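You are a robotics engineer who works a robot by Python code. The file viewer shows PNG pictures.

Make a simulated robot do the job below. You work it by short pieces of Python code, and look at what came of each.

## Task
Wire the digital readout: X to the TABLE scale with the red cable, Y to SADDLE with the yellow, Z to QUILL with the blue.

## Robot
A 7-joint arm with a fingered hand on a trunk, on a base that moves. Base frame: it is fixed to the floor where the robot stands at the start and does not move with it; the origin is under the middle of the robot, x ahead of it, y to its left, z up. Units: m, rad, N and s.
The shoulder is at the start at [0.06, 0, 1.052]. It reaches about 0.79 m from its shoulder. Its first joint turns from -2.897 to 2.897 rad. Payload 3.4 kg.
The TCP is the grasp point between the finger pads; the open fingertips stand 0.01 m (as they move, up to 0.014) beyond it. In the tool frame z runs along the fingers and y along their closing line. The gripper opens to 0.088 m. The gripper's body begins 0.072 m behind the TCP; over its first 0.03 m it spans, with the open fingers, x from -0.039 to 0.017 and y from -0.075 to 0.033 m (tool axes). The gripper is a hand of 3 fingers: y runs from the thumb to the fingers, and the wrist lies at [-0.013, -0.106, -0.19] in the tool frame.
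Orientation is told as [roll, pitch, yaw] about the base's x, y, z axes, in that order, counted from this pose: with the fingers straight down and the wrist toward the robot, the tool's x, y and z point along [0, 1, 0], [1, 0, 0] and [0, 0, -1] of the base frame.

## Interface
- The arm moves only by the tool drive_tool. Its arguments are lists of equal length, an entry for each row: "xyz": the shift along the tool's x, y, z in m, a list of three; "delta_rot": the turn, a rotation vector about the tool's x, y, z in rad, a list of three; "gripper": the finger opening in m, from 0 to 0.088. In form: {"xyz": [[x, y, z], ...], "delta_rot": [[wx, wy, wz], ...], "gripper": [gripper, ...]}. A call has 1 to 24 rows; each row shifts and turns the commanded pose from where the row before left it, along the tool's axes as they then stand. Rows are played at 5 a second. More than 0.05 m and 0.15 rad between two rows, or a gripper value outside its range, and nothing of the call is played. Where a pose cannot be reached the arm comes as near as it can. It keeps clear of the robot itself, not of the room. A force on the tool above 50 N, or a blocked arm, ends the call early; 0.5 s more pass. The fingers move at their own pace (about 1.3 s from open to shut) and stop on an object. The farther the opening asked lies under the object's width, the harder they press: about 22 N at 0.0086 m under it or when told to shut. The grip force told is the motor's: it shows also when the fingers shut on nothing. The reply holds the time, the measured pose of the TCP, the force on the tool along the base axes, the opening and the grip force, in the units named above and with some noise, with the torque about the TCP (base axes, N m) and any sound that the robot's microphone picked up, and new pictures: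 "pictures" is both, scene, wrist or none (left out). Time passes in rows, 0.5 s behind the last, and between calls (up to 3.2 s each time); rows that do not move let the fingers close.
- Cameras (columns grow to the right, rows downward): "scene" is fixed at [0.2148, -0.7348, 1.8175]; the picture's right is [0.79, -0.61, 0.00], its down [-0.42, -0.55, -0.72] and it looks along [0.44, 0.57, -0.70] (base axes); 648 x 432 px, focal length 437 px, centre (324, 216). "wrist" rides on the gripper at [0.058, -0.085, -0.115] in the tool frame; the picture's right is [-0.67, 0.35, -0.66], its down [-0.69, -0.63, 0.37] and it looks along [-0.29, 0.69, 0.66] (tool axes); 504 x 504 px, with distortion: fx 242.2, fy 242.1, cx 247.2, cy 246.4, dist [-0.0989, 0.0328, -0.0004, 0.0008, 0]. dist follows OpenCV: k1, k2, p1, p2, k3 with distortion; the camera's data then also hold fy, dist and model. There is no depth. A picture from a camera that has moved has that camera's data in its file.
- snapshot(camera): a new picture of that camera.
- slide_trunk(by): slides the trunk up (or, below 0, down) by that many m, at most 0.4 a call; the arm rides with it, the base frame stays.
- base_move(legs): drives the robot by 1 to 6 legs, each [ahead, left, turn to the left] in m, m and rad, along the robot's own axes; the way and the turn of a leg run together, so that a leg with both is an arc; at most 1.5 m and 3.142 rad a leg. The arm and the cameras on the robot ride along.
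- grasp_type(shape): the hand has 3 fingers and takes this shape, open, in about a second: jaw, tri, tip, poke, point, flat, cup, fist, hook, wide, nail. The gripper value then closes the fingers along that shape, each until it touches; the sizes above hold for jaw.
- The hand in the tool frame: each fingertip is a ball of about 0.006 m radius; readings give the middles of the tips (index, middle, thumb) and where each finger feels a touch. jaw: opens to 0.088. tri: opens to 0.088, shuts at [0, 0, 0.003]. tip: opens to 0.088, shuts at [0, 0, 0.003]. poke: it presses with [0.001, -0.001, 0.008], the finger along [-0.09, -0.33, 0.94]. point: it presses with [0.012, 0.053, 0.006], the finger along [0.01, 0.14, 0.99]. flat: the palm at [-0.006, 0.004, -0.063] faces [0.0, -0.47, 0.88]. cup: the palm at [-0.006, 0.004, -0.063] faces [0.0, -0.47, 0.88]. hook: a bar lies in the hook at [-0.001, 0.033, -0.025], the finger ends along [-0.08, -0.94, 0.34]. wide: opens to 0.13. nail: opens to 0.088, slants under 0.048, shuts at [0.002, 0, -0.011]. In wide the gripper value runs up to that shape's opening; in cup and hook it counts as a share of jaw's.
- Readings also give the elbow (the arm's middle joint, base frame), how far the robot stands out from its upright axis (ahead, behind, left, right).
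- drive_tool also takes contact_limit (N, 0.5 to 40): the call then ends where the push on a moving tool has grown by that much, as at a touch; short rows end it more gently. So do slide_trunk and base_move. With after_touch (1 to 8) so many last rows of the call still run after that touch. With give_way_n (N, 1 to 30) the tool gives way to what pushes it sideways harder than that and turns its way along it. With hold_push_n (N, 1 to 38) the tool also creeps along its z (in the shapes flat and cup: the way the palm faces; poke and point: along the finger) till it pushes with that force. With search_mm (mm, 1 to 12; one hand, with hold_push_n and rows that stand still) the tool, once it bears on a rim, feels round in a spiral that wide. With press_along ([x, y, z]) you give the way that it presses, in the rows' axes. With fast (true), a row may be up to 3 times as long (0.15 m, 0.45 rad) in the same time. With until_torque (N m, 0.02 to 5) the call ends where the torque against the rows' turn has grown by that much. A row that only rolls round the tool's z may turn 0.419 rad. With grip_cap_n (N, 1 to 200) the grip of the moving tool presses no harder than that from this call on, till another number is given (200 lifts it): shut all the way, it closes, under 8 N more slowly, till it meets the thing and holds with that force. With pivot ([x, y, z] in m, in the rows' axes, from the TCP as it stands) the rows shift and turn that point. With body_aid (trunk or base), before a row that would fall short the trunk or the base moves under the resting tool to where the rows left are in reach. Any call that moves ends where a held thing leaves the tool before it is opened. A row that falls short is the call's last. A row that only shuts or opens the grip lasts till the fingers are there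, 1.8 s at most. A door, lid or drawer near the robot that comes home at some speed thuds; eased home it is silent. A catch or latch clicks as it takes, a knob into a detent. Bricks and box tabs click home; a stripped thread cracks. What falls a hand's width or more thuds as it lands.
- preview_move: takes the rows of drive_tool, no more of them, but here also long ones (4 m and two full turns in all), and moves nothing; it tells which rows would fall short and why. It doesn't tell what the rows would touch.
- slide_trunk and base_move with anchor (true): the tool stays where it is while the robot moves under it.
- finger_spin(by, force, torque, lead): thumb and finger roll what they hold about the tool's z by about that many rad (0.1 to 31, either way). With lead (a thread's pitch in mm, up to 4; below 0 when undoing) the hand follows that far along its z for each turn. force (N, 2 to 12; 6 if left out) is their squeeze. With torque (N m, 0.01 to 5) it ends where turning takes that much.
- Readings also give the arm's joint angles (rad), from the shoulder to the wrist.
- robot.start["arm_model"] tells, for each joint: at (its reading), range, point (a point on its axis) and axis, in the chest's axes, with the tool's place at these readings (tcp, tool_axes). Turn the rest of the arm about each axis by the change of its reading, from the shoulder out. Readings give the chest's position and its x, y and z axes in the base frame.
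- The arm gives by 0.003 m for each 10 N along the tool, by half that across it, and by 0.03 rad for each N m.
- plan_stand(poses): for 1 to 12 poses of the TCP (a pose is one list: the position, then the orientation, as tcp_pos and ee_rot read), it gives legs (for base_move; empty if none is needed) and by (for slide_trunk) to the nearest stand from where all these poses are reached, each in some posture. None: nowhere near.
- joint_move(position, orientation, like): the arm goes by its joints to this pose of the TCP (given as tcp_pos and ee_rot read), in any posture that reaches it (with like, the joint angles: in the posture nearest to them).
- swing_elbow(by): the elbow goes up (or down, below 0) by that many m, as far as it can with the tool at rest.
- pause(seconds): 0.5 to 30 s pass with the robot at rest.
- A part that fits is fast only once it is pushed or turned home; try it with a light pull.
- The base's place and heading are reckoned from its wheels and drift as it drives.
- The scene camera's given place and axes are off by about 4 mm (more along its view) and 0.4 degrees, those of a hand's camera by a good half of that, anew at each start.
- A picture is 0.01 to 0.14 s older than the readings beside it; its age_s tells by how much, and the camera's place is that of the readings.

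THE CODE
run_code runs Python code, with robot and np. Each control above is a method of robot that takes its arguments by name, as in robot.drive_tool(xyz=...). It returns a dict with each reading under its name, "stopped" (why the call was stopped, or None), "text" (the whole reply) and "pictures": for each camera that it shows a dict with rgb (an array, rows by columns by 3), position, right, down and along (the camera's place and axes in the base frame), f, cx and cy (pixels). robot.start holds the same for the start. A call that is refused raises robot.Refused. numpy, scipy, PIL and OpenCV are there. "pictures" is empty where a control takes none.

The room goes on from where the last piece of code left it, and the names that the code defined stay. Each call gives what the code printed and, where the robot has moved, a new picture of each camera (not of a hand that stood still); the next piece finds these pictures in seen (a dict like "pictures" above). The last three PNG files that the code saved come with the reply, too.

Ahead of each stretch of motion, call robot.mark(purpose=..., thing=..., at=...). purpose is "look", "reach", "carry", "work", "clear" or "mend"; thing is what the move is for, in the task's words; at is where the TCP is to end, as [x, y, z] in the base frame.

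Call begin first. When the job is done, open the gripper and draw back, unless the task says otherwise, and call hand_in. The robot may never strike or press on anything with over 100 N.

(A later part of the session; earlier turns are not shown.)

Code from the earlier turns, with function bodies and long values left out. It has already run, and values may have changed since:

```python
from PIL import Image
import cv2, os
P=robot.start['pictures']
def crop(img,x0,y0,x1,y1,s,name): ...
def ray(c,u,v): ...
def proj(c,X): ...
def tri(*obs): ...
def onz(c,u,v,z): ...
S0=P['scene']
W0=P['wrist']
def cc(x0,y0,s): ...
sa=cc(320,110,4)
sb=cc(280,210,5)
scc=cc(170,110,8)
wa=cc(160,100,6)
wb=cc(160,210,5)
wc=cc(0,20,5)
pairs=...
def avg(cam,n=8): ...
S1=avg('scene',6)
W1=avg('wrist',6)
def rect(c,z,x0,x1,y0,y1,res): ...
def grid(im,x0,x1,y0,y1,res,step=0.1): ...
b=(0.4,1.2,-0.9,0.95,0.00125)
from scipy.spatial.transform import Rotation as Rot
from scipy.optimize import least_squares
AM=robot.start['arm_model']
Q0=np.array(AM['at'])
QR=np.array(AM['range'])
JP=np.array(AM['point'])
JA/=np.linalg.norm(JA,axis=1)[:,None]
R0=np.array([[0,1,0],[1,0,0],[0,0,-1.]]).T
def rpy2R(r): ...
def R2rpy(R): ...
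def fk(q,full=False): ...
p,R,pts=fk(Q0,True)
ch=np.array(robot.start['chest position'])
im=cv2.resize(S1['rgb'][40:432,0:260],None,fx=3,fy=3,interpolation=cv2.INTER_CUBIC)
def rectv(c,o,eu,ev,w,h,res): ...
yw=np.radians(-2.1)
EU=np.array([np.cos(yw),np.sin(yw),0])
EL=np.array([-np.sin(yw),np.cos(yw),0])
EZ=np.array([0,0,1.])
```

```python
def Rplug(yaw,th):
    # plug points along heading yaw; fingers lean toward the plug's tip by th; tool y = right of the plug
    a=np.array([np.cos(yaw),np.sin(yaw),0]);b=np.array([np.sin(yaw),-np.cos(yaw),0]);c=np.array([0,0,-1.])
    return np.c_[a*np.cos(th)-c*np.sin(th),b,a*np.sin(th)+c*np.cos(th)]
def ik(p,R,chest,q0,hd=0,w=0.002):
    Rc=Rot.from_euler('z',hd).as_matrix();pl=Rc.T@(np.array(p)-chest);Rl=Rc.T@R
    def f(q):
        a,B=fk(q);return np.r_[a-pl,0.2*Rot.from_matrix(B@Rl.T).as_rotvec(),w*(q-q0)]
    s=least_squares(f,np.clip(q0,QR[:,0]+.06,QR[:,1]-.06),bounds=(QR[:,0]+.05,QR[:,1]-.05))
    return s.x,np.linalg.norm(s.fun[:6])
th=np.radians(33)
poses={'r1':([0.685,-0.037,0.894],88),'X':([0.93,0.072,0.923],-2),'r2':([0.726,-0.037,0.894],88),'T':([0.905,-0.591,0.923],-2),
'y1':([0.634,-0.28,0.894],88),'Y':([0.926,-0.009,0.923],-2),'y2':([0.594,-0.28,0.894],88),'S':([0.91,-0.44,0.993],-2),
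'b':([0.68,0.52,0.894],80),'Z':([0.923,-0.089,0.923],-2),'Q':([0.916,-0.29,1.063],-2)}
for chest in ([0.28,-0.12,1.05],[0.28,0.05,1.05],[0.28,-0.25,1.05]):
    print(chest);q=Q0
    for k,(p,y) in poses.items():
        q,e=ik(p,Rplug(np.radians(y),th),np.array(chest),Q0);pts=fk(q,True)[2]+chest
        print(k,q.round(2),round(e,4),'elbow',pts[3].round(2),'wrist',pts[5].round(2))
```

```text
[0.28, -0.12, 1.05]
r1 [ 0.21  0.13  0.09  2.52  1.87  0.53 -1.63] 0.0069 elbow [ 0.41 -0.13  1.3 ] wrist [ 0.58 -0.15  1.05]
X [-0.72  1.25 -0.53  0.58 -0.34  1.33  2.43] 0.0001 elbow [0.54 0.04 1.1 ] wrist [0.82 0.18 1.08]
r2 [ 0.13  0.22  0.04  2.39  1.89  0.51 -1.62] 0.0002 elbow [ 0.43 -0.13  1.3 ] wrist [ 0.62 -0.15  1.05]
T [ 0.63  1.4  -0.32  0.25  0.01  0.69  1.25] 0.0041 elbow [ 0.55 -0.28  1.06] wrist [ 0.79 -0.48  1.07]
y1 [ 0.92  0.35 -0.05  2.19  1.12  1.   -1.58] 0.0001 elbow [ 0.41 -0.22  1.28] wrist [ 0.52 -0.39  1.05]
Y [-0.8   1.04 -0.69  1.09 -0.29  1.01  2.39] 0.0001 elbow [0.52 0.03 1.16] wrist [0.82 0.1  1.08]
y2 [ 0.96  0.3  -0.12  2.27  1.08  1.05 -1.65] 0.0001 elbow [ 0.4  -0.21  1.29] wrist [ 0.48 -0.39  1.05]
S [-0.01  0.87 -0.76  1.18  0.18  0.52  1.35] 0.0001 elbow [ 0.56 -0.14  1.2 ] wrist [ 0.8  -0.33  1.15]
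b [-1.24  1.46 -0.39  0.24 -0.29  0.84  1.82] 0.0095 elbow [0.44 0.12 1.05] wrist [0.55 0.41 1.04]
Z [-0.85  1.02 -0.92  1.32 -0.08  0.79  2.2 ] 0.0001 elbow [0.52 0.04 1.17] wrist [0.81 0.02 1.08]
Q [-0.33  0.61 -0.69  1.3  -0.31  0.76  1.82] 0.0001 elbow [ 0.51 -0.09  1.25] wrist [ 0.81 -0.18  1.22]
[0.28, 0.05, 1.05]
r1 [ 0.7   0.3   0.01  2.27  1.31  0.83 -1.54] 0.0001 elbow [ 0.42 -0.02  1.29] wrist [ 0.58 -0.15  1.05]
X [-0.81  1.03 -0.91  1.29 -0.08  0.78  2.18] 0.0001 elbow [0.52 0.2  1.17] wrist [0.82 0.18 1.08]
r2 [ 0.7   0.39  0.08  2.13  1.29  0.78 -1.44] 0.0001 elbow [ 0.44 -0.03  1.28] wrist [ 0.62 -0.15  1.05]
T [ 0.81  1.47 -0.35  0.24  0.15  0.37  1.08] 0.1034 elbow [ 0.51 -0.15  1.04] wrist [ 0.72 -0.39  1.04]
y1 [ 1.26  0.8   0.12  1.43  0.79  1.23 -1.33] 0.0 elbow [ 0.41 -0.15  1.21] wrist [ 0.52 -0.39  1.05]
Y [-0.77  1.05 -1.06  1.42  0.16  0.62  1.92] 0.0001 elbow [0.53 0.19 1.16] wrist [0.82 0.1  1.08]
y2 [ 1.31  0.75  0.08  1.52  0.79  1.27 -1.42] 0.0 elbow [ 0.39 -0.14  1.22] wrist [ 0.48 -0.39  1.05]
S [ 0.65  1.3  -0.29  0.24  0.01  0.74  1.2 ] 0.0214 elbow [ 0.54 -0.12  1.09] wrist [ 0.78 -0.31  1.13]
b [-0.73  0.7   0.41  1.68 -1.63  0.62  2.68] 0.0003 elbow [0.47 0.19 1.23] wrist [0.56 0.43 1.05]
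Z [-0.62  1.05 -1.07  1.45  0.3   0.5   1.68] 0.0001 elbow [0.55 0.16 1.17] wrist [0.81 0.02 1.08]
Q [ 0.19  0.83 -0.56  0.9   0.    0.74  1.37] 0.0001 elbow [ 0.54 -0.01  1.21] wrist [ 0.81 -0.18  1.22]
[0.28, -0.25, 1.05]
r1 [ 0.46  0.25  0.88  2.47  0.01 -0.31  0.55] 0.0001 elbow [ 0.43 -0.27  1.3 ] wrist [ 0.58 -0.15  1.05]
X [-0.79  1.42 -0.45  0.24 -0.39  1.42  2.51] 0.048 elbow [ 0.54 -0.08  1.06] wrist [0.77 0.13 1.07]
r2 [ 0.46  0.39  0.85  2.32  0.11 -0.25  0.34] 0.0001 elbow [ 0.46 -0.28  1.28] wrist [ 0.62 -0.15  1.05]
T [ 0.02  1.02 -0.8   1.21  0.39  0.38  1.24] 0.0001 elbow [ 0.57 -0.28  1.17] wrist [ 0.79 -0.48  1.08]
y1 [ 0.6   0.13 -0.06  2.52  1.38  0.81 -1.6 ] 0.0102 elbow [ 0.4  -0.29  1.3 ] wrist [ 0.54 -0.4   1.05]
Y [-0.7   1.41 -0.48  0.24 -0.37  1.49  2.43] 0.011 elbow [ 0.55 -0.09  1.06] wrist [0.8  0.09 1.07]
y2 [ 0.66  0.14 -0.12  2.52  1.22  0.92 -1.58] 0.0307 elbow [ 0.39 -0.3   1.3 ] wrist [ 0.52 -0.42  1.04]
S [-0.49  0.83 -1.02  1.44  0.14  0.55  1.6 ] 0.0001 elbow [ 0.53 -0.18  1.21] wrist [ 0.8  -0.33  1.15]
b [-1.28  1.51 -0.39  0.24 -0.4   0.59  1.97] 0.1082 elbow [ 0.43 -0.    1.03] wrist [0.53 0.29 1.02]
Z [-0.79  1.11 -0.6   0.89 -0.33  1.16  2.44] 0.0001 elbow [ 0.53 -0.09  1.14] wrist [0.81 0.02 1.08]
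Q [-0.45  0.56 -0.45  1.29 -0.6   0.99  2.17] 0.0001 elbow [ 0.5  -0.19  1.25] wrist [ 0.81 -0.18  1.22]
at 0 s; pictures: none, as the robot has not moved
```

```python
for z in (0,0.3,0.5,0.7,0.8):
    print(z,[onz(W1,u,v,z).round(2) for u,v in [(190,443),(265,485),(168,460),(165,503)]])
print('base',[onz(W1,55,420,z).round(2) for z in (0.2,0.3,0.4)],[onz(S1,185,392,z).round(2) for z in (0.2,0.3,0.4)])
print('legs',onz(S1,207,257,0),onz(W1,183,388,0))
crop(W1['rgb'],0,300,340,504,4,'a.png')
for cz in (1.05,0.97):
  for cy in (-0.12,-0.16,-0.2):
    chest=np.array([0.29,cy,cz]);print(chest)
    for k in ['r2','T','r1','X','y1','S','y2','Y']:
        p,y=poses[k]
        q,e=ik(p,Rplug(np.radians(y),np.radians(38)),chest,Q0);pts=fk(q,True)[2]+chest
        print('  ',k,q.round(2),round(e,4),'elbow',pts[3].round(2))
```

```text
0 [array([ 0.38, -0.85, -0.  ]), array([ 0.38, -1.48,  0.  ]), array([ 0.27, -0.77,  0.  ]), array([ 0.13, -0.86,  0.  ])]
0.3 [array([ 0.36, -0.67,  0.3 ]), array([ 0.36, -1.16,  0.3 ]), array([ 0.28, -0.6 ,  0.3 ]), array([ 0.17, -0.67,  0.3 ])]
0.5 [array([ 0.35, -0.54,  0.5 ]), array([ 0.35, -0.95,  0.5 ]), array([ 0.28, -0.49,  0.5 ]), array([ 0.19, -0.54,  0.5 ])]
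0.7 [array([ 0.34, -0.42,  0.7 ]), array([ 0.34, -0.73,  0.7 ]), array([ 0.29, -0.38,  0.7 ]), array([ 0.22, -0.42,  0.7 ])]
0.8 [array([ 0.33, -0.35,  0.8 ]), array([ 0.33, -0.63,  0.8 ]), array([ 0.29, -0.32,  0.8 ]), array([ 0.23, -0.36,  0.8 ])]
base [array([ 0.23, -0.17,  0.2 ]), array([ 0.23, -0.15,  0.3 ]), array([ 0.24, -0.14,  0.4 ])] [array([0.23, 0.15, 0.2 ]), array([0.23, 0.09, 0.3 ]), array([0.23, 0.04, 0.4 ])]
legs [0.6481 0.8784 0.    ] [ 0.5853 -0.6622  0.    ]
[ 0.29 -0.12  1.05]
   r2 [ 0.18  0.24  0.04  2.42  1.9   0.62 -1.63] 0.0002 elbow [ 0.44 -0.14  1.3 ]
   T [ 0.53  1.22 -0.48  0.67  0.31  0.44  1.12] 0.0001 elbow [ 0.56 -0.26  1.11]
   r1 [ 0.26  0.17  0.07  2.52  1.81  0.65 -1.6 ] 0.0125 elbow [ 0.43 -0.14  1.3 ]
   X [-0.85  1.15 -0.63  0.86 -0.35  1.17  2.56] 0.0001 elbow [0.53 0.05 1.13]
   y1 [ 0.98  0.4  -0.05  2.16  1.1   1.08 -1.56] 0.0001 elbow [ 0.42 -0.23  1.28]
   S [-0.1   0.84 -0.86  1.34  0.38  0.37  1.23] 0.0001 elbow [ 0.56 -0.13  1.21]
   y2 [ 1.02  0.35 -0.11  2.24  1.05  1.13 -1.64] 0.0001 elbow [ 0.41 -0.23  1.28]
   Y [-0.96  1.06 -0.88  1.25 -0.18  0.88  2.44] 0.0001 elbow [0.51 0.06 1.16]
[ 0.29 -0.16  1.05]
   r2 [ 0.    0.23  0.01  2.44  2.08  0.57 -1.68] 0.0002 elbow [ 0.44 -0.16  1.3 ]
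   T [ 0.35  1.09 -0.61  0.97  0.46  0.33  1.05] 0.0001 elbow [ 0.57 -0.26  1.14]
   r1 [ 0.1   0.16  0.08  2.52  1.98  0.57 -1.63] 0.0154 elbow [ 0.43 -0.17  1.3 ]
   X [-0.78  1.32 -0.55  0.49 -0.37  1.37  2.54] 0.0001 elbow [0.55 0.01 1.09]
   y1 [ 0.88  0.31 -0.08  2.3   1.18  1.03 -1.6 ] 0.0001 elbow [ 0.42 -0.25  1.29]
   S [-0.27  0.83 -0.97  1.44  0.39  0.37  1.29] 0.0001 elbow [ 0.56 -0.13  1.21]
   y2 [ 0.92  0.26 -0.15  2.39  1.12  1.08 -1.67] 0.0001 elbow [ 0.41 -0.24  1.29]
   Y [-0.91  1.07 -0.73  1.1  -0.3   1.01  2.53] 0.0001 elbow [0.52 0.02 1.15]
[ 0.29 -0.2   1.05]
   r2 [-0.21  0.24 -0.06  2.42  2.26  0.52 -1.74] 0.0003 elbow [ 0.44 -0.18  1.3 ]
   T [ 0.18  1.02 -0.7   1.17  0.55  0.27  1.03] 0.0001 elbow [ 0.58 -0.26  1.16]
   r1 [-0.12  0.16  0.05  2.52  2.22  0.5  -1.72] 0.0132 elbow [ 0.43 -0.19  1.3 ]
   X [-0.76  1.43 -0.5   0.24 -0.39  1.47  2.54] 0.014 elbow [ 0.55 -0.03  1.06]
   y1 [ 0.77  0.23 -0.09  2.43  1.27  0.97 -1.63] 0.0001 elbow [ 0.42 -0.27  1.3 ]
   S [-0.43  0.84 -1.07  1.52  0.4   0.38  1.36] 0.0001 elbow [ 0.55 -0.14  1.21]
   y2 [ 0.82  0.18 -0.17  2.52  1.19  1.02 -1.69] 0.002 elbow [ 0.4  -0.26  1.3 ]
   Y [-0.87  1.13 -0.63  0.9  -0.35  1.15  2.56] 0.0001 elbow [ 0.53 -0.02  1.14]
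[ 0.29 -0.12  0.97]
   r2 [ 0.31 -0.04  0.16  2.39  1.47  0.6  -1.1 ] 0.0001 elbow [ 0.38 -0.12  1.23]
   T [ 0.59  1.14 -0.38  0.52  0.16  0.64  1.16] 0.0002 elbow [ 0.55 -0.27  1.05]
   r1 [ 0.3  -0.17  0.12  2.52  1.41  0.64 -1.07] 0.0061 elbow [ 0.34 -0.11  1.23]
   X [-0.8   1.04 -0.55  0.76 -0.43  1.31  2.45] 0.0001 elbow [0.53 0.04 1.08]
   y1 [ 0.86  0.18 -0.17  2.14  1.    1.21 -1.33] 0.0001 elbow [ 0.4  -0.18  1.22]
   S [ 0.01  0.69 -0.72  1.2   0.09  0.56  1.37] 0.0001 elbow [ 0.54 -0.14  1.15]
   y2 [ 0.89  0.12 -0.25  2.22  0.95  1.27 -1.4 ] 0.0001 elbow [ 0.38 -0.18  1.23]
   Y [ 2.03 -1.42  1.47  1.19  0.78  1.13  1.85] 0.0001 elbow [0.49 0.09 1.01]
[ 0.29 -0.16  0.97]
   r2 [ 0.24 -0.05  0.24  2.41  1.56  0.5  -1.09] 0.0002 elbow [ 0.37 -0.16  1.23]
   T [ 0.39  0.97 -0.54  0.89  0.28  0.5   1.13] 0.0001 elbow [ 0.56 -0.27  1.09]
   r1 [ 0.23 -0.18  0.22  2.52  1.49  0.54 -1.01] 0.0085 elbow [ 0.34 -0.15  1.23]
   X [-0.71  1.28 -0.51  0.26 -0.4   1.55  2.4 ] 0.0023 elbow [ 0.56 -0.    1.02]
   y1 [ 0.76  0.07 -0.2   2.28  1.04  1.15 -1.32] 0.0001 elbow [ 0.38 -0.2   1.23]
   S [-0.16  0.65 -0.82  1.31  0.04  0.55  1.46] 0.0001 elbow [ 0.53 -0.16  1.16]
   y2 [ 0.77 -0.01 -0.3   2.36  0.97  1.2  -1.38] 0.0001 elbow [ 0.37 -0.19  1.23]
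   Y [-0.82  0.9  -0.57  1.03 -0.48  1.16  2.48] 0.0001 elbow [ 0.51 -0.01  1.11]
[ 0.29 -0.2   0.97]
   r2 [ 0.18 -0.04  0.33  2.39  1.68  0.39 -1.09] 0.0002 elbow [ 0.37 -0.19  1.23]
   T [ 0.21  0.88 -0.66  1.1   0.32  0.43  1.15] 0.0001 elbow [ 0.56 -0.27  1.12]
   r1 [ 0.21 -0.18  0.37  2.52  1.63  0.43 -1.01] 0.0062 elbow [ 0.34 -0.19  1.23]
   X [-0.76  1.3  -0.5   0.24 -0.42  1.53  2.44] 0.0189 elbow [ 0.55 -0.03  1.01]
   y1 [ 0.65 -0.04 -0.21  2.4   1.07  1.07 -1.29] 0.0001 elbow [ 0.36 -0.22  1.23]
   S [-0.33  0.62 -0.91  1.39 -0.01  0.56  1.56] 0.0001 elbow [ 0.52 -0.17  1.17]
   y2 [ 0.65 -0.14 -0.33  2.49  0.98  1.11 -1.33] 0.0001 elbow [ 0.34 -0.21  1.23]
   Y [-0.82  1.01 -0.55  0.81 -0.44  1.29  2.47] 0.0001 elbow [ 0.53 -0.04  1.08]
at 0 s; pictures: a.png
```

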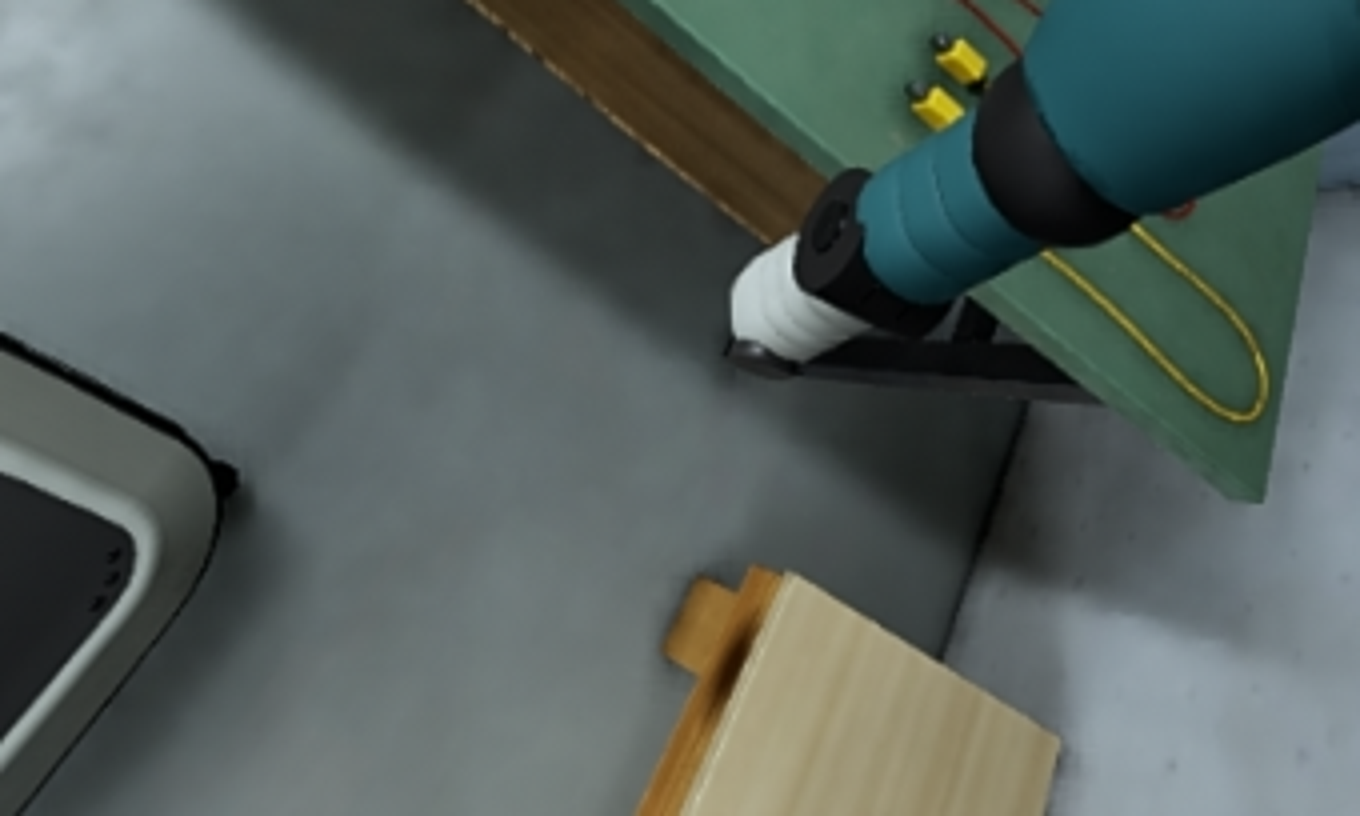

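```python
LOG=[]
def show(r,keys=('stopped','tcp_pos','ee_rot','contact_force','moment','gripper_width','grasp_force','joint angles','robot x, y, heading','chest position')):
    global CUR
    CUR=r
    print(r['text'])
robot.mark(purpose='reach',thing='red cable plug',at=[0.726,-0.037,0.894])
r=robot.base_move(legs=[[0.268,-0.122,0.0]]);show(r)
W2=avg('wrist',4);S2=avg('scene',4)
Image.fromarray(W2['rgb']).resize((1260,1260),Image.BICUBIC).save('a.png')
```

```text
time: 2.3
tcp_pos: [0.6555, -0.1592, 1.2927]
ee_rot: [-0.002, -0.003, 0.006]
contact_force: [-1.0, 0.3, 0.0]
moment: [-0.04, 0.01, -0.02]
gripper_width: 0.0879
grasp_force: 0.0
shape: jaw
fingertips: [[0.0057, 0.0494, 0.0023], [-0.0096, 0.0496, 0.0028], [0.0, -0.0497, 0.0012]]
joint angles: [0.375, -0.271, 0.105, 1.367, 0.188, 1.415, -0.234]
elbow: [0.2967, -0.1084, 1.3104]
trunk travel left (down, up): [-0.525, 0.065]
robot x, y, heading: [0.2706, -0.1229, 0.002]
stands out: [0.449, 0.267, 0.274, 0.274]
chest position: [0.2699, -0.1245, 1.0505]
chest axes: [[1.0, 0.006, 0.0005], [-0.006, 1.0, -0.0004], [-0.0005, 0.0004, 1.0]]
at 2 s; pictures: scene, wrist, a.png
```

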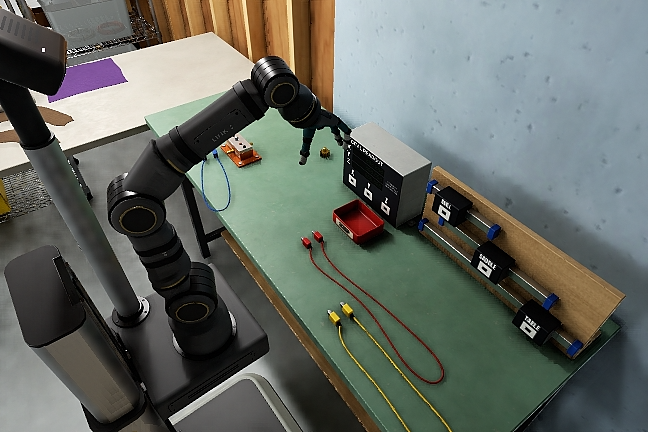

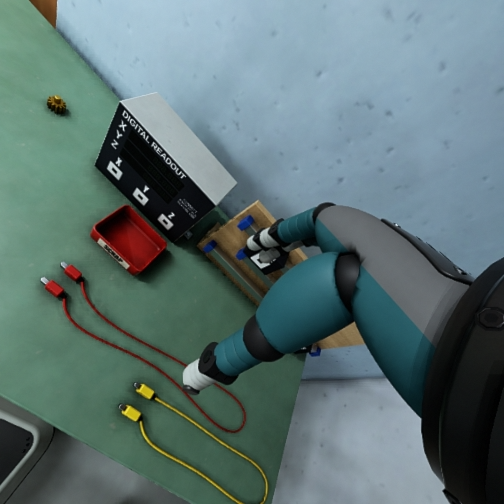

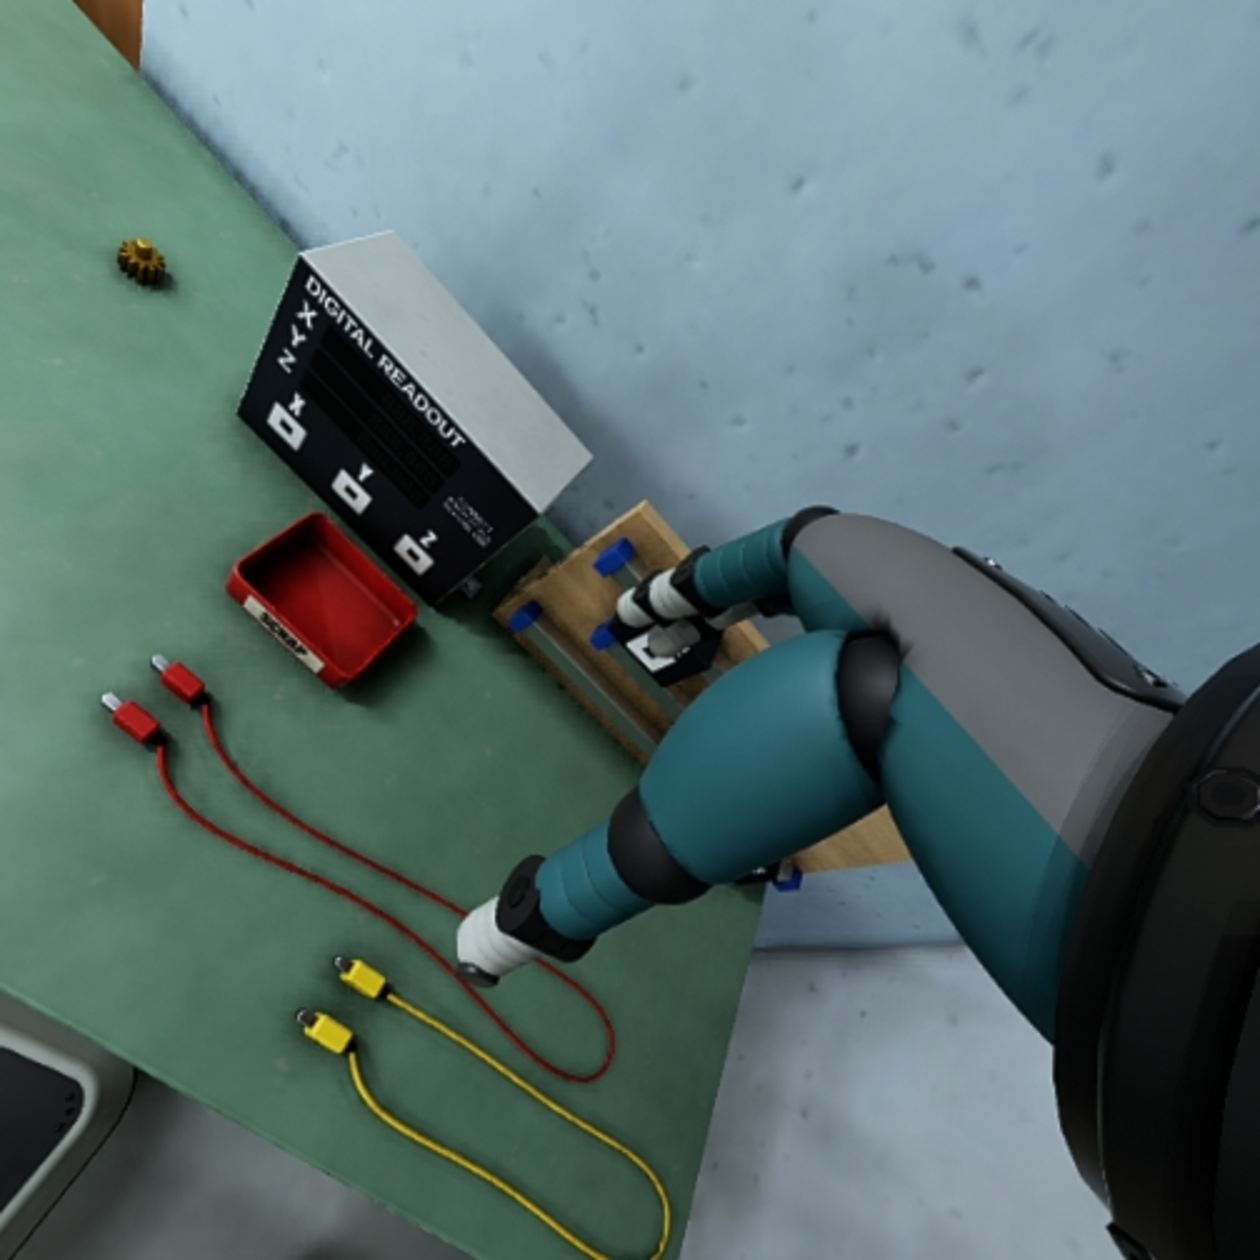

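```python
from scipy.interpolate import CubicSpline, PchipInterpolator
from scipy.spatial.transform import Slerp
def pose(r=None):
    r=r or CUR; return np.array(r['tcp_pos'],float),rpy2R(r['ee_rot'])
G=0.088
def mkrows(wps,start=None,v=0.04,w=0.12,g0=None,ease=True,nmin=1):
    # wps: list of (p,R,g); smooth path through them
    p0,Rs=start or pose()
    Ps=np.array([p0]+[np.array(a[0],float) for a in wps]);Rr=[Rs]+[a[1] for a in wps]
    gs=[G if g0 is None else g0]
    for a in wps: gs.append(a[2] if len(a)>2 and a[2] is not None else gs[-1])
    d=[max(np.linalg.norm(Ps[i+1]-Ps[i])/v,Rot.from_matrix(Rr[i].T@Rr[i+1]).magnitude()/w,1e-3) for i in range(len(wps))]
    s=np.r_[0,np.cumsum(d)]
    fp=PchipInterpolator(s,Ps) if len(wps)>1 else (lambda t:Ps[0]+np.outer(t/s[-1],Ps[1]-Ps[0]))
    fr=Slerp(s,Rot.from_matrix(np.array(Rr)))
    n=max(nmin,int(np.ceil(s[-1])))
    while True:
        wt=np.ones(n)
        if ease and n>=5: wt[0]=.55;wt[-2]=.75;wt[-1]=.35
        t=np.clip(np.r_[0,np.cumsum(wt)]/wt.sum()*s[-1],0,s[-1])
        pp=fp(t);RR=fr(t).as_matrix()
        xyz=np.array([RR[i].T@(pp[i+1]-pp[i]) for i in range(n)])
        rot=np.array([Rot.from_matrix(RR[i].T@RR[i+1]).as_rotvec() for i in range(n)])
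        if np.linalg.norm(xyz,axis=1).max()<=min(0.049,v*1.2) and np.linalg.norm(rot,axis=1).max()<=min(0.148,w*1.2): break
        n+=1
    gg=np.interp(t[1:],s,gs)
    return dict(xyz=xyz.tolist(),delta_rot=rot.tolist(),gripper=[float(np.clip(x,0,0.088)) for x in gg])
def brief(r):
    global CUR
    CUR=r
    for l in r['text'].split('\n'):
        if not l.startswith(('shape','elbow','trunk','stands','chest','robot x','taken')): print(l)
def play(rows,quiet=False,**kw):
    global G,CUR
    n=len(rows['xyz']);k=int(np.ceil(n/24));m=int(np.ceil(n/k))
    for i in range(0,n,m):
        r=robot.drive_tool(**{a:b[i:i+m] for a,b in rows.items()},**kw);CUR=r
        G=rows['gripper'][min(i+m,n)-1]
        if r['stopped']: print('STOPPED',r['stopped']);break
    if not quiet: brief(r)
    return r
def prev(rows):
    n=len(rows['xyz']);print(n,'rows')
    if n>24:
        # merge rows in pairs
        X=[];W=[]
        k=int(np.ceil(n/24))
        for i in range(0,n,k):
            R=np.eye(3);p=np.zeros(3)
            for j in range(i,min(n,i+k)):
                p=p+R@rows['xyz'][j];R=R@Rot.from_rotvec(rows['delta_rot'][j]).as_matrix()
            X.append(p.tolist());W.append(Rot.from_matrix(R).as_rotvec().tolist())
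        rows=dict(xyz=X,delta_rot=W,gripper=[rows['gripper'][-1]]*len(X))
    print(robot.preview_move(**rows)['text'])
TH=np.radians(35)
rows=mkrows([([0.726,-0.05,0.955],Rplug(np.radians(89),TH),0.034)])
prev(rows)
```

```text
10 rows
every row is in reach
fingertips at the last pose, as now bent (base frame): [[0.775, -0.046, 0.957], [0.776, -0.057, 0.949], [0.676, -0.049, 0.956]]
at 2 s; pictures: scene, wrist
```

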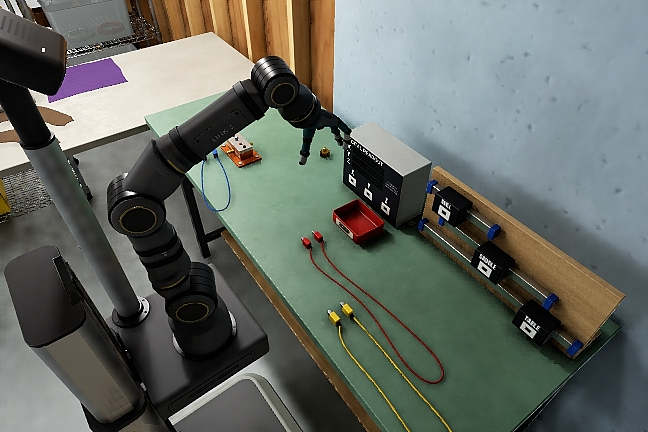

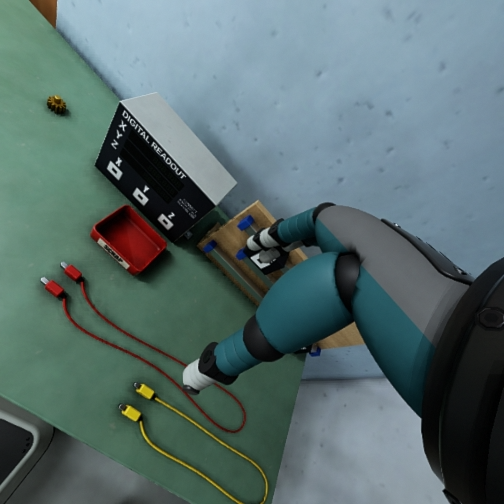

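```python
r=play(rows)
W3=avg('wrist',4);S3=avg('scene',3)
Image.fromarray(W3['rgb']).resize((1260,1260),Image.BICUBIC).save('a.png')
```

```text
time: 5.4
tcp_pos: [0.7269, -0.0506, 0.9554]
ee_rot: [0.61, 0.003, -0.019]
contact_force: [-0.6, 0.1, -0.5]
moment: [-0.02, 0.02, -0.02]
gripper_width: 0.0332
grasp_force: 0.2
fingertips: [[0.005, 0.0228, 0.0041], [-0.0092, 0.0224, 0.0032], [0.0001, -0.0243, 0.0031]]
joint angles: [0.087, 0.082, -0.068, 2.311, 1.473, 0.569, -1.169]
joints allow a turn about the tool's z of: [0.175, -3.665]
at 5 s; pictures: scene, wrist, a.png
```

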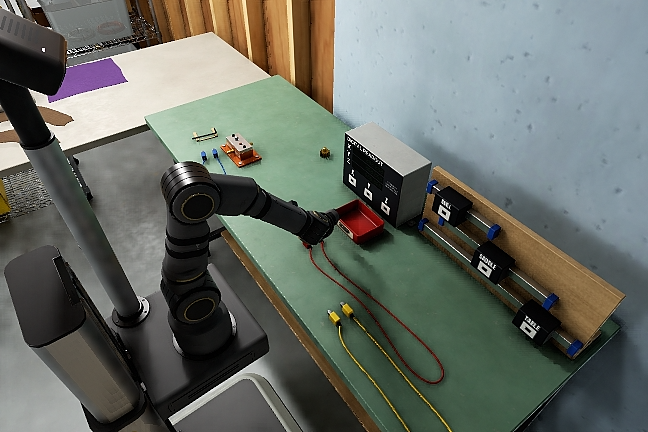

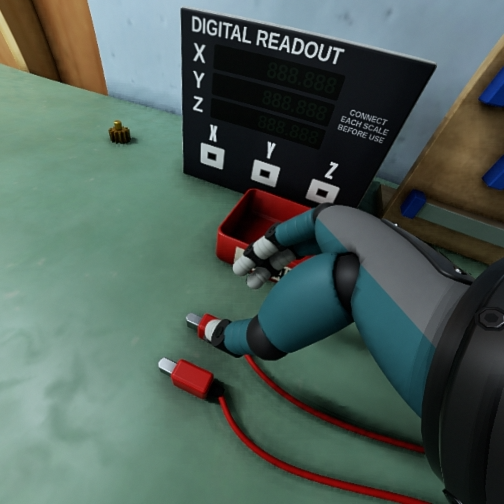

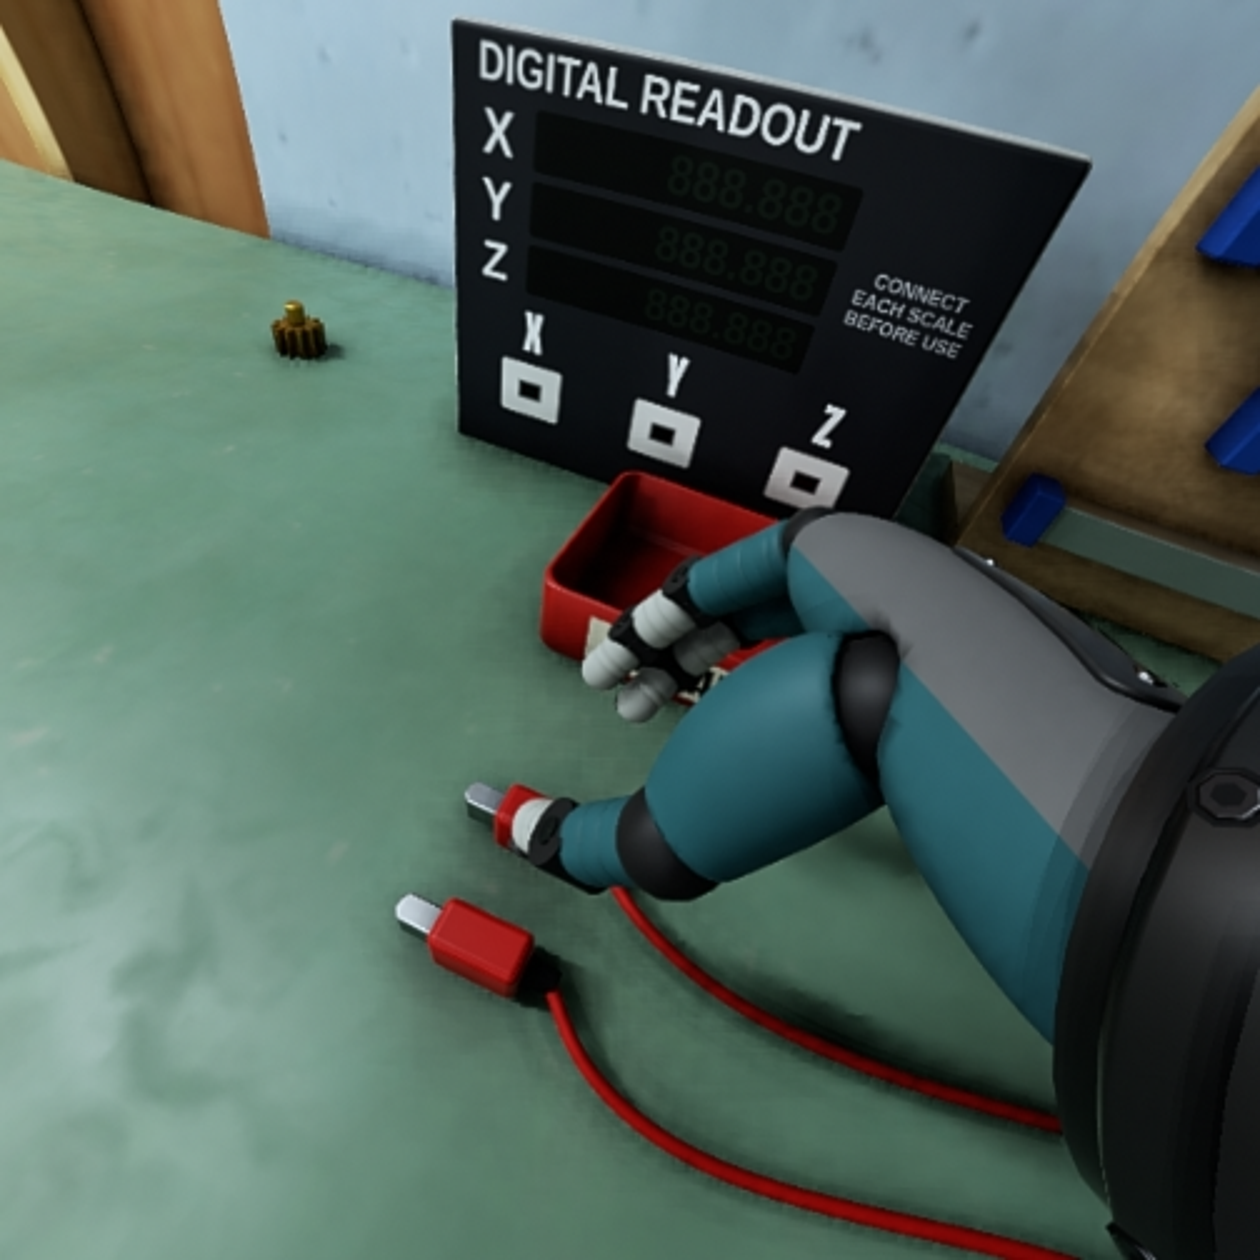

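```python
crop(W3['rgb'],150,300,240,410,11,'a.png')
crop(W3['rgb'],190,130,350,270,8,'b.png')
b=(0.66,0.76,-0.08,0.02,0.0002)
ims=[grid(rect(c,0.895,*b),*b,step=0.02) for c in (W3,W2,S2)]
Image.fromarray(np.hstack(ims)).save('c.png')
print({k:v for k,v in W3.items() if k!='rgb'})
```

```text
{'position': array([ 0.642 , -0.0648,  1.0838]), 'right': array([ 0.3352, -0.9294,  0.1547]), 'down': array([-0.6361, -0.3443, -0.6905]), 'along': array([ 0.695 ,  0.133 , -0.7066]), 'f': 242.2, 'cx': 247.2, 'cy': 246.4, 'fy': 242.1, 'dist': array([-0.0989,  0.0328, -0.0004,  0.0008,  0.    ]), 'model': 'radial', 'age_s': 0.037}
at 5 s; pictures: a.png, b.png, c.png
```

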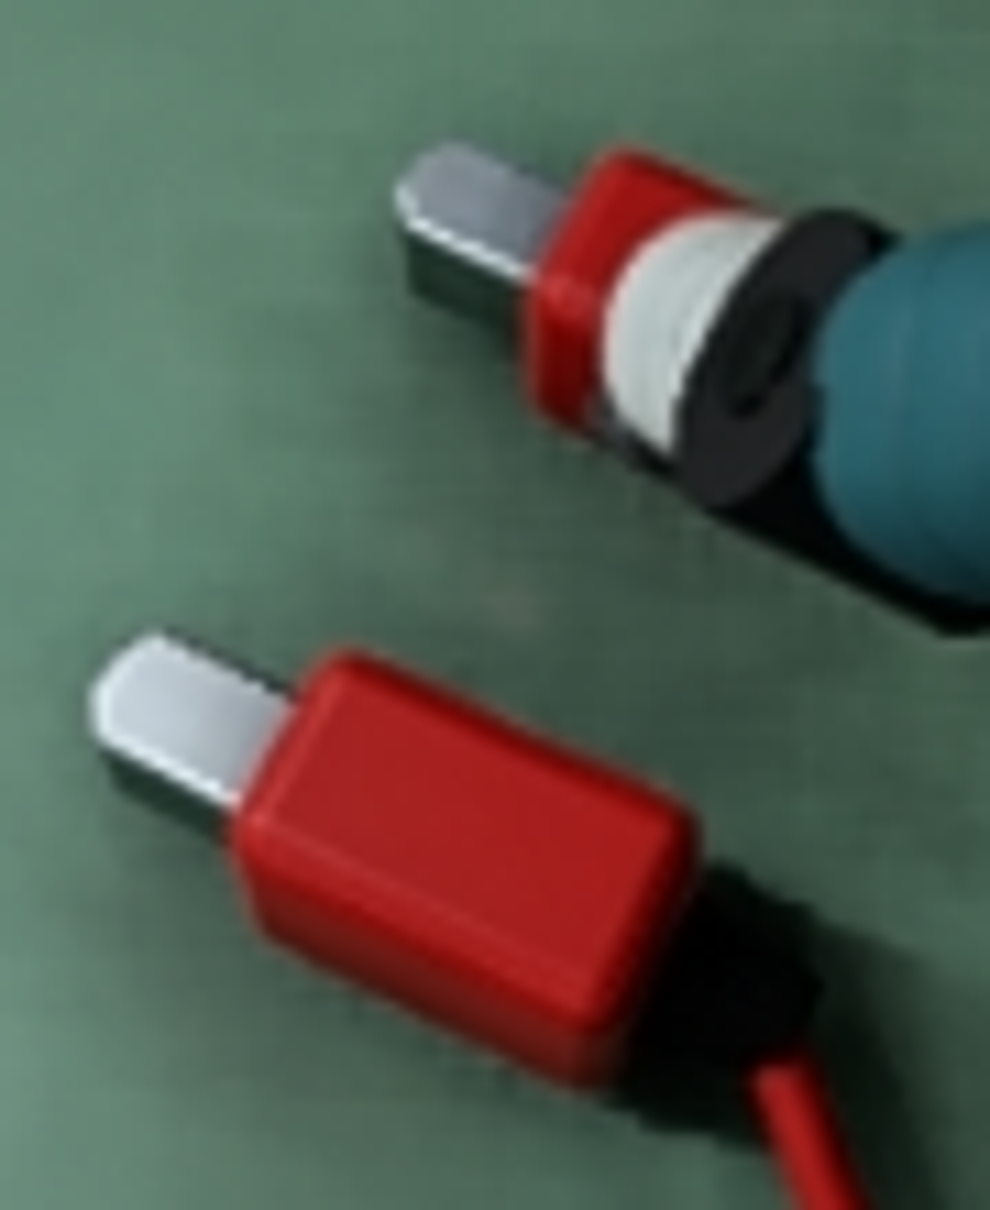

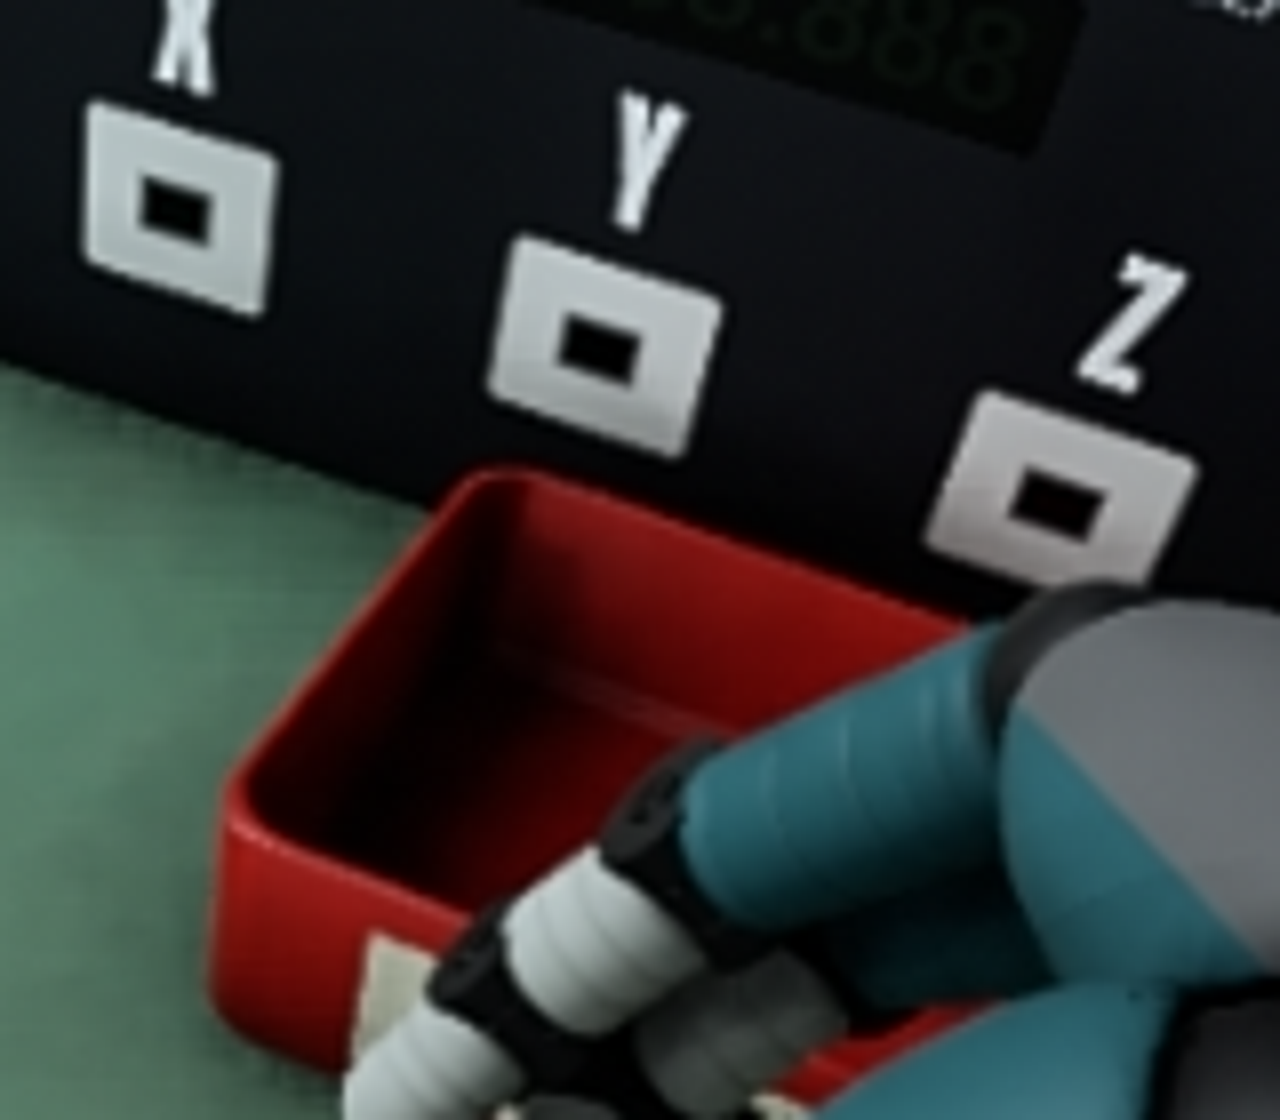

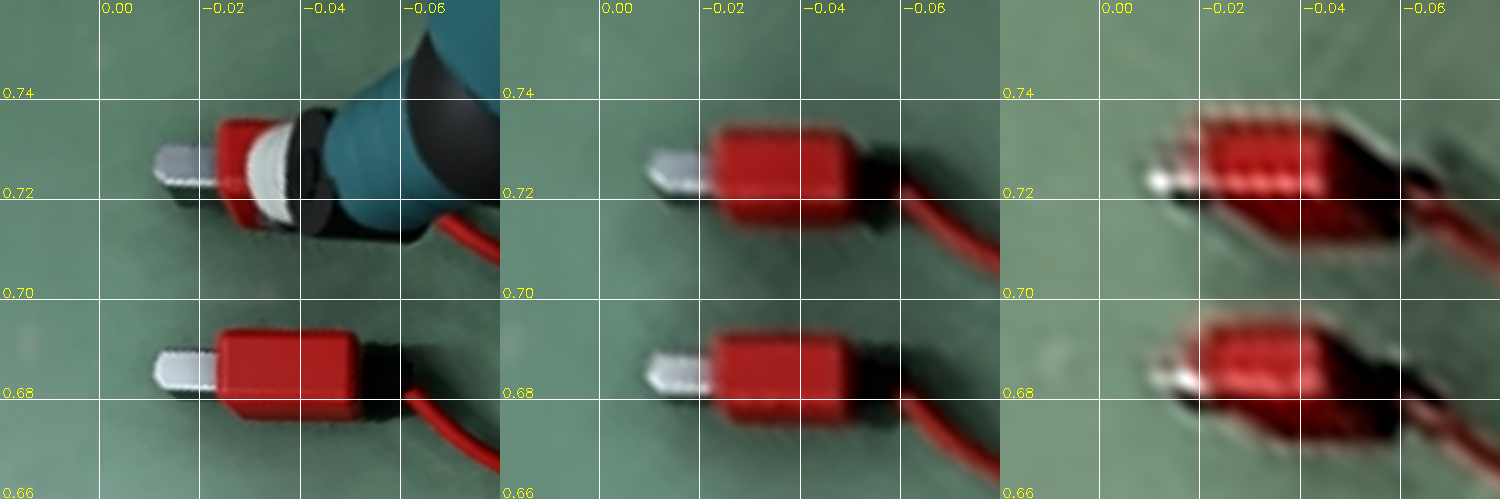

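```python
c3=cc(190,130,8)
w2=cc(0,0,2.5)
for n,a,b_,s_,w0 in [('X',c3(176,211),w2(287,426),sa(130,282),wa(283,386)),('Y',c3(600,349),w2(351,491),sa(193,338),wa(386,503)),('Z',c3(1058,506),w2(414,554),sa(262,394),wa(486,614))]:
    print(n,*tri((W3,*a),(W2,*b_),(S1,*s_),(W1,*w0)),*tri((W3,*a),(W2,*b_)))
o=np.array([0.942,-0.009,0.92])
ims=[rectv(c,o,-EL,-EZ,0.22,0.06,0.00015) for c in (W3,W2,W1)]
for im in ims:
    for k in range(0,1467,67): cv2.line(im,(k,0),(k,10),(255,255,0),1)
    for k in range(0,400,67): cv2.line(im,(0,k),(10,k),(255,255,0),1)
Image.fromarray(np.vstack(ims)).save('a.png')
def drawbox(im,c,f,ctr,R,h,col):
    V=np.array([[i,j,k] for i in(-1,1) for j in(-1,1) for k in(-1,1)])
    uv=f(proj(c,np.array(ctr)+(V*h)@R.T))
    for i in range(8):
        for j in range(i):
            if np.abs(V[i]-V[j]).sum()==2: cv2.line(im,tuple(np.round(uv[i]).astype(int)),tuple(np.round(uv[j]).astype(int)),col,1)
def zoom(c,X,half,s):
    u,v=proj(c,X)[0];x0=int(round(u))-half;y0=int(round(v))-half
    pad=np.pad(c['rgb'],((200,200),(200,200),(0,0)))
    im=cv2.resize(pad[y0+200:y0+200+2*half,x0+200:x0+200+2*half],None,fx=s,fy=s,interpolation=cv2.INTER_CUBIC)
    return im,(lambda uv:(np.array(uv)-[x0,y0]+.5)*s-.5)
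ims=[]
for X in ([0.705,-0.035,0.89],[0.614,-0.28,0.89]):
    ims.append(np.hstack([cv2.resize(zoom(c,X,h,12)[0],(480,480)) for c,h in ((W1,20),(W2,26),(S1,20))]))
Image.fromarray(np.vstack(ims)).save('b.png')
Image.fromarray(zoom(S3,[0.66,0.52,0.89],20,20)[0]).save('c.png')
```

```text
X [0.9448 0.0722 0.9223] [0.0017 0.0005 0.0015 0.0006] [0.942  0.0715 0.9255] [0. 0.]
Y [ 0.9415 -0.0087  0.9224] [0.0022 0.0011 0.0022 0.0008] [ 0.939  -0.0087  0.9262] [0.0005 0.0005]
Z [ 0.9387 -0.0895  0.9233] [0.0018 0.0005 0.0012 0.0012] [ 0.9366 -0.0895  0.9265] [0.0003 0.0003]
at 5 s; pictures: a.png, b.png, c.png
```

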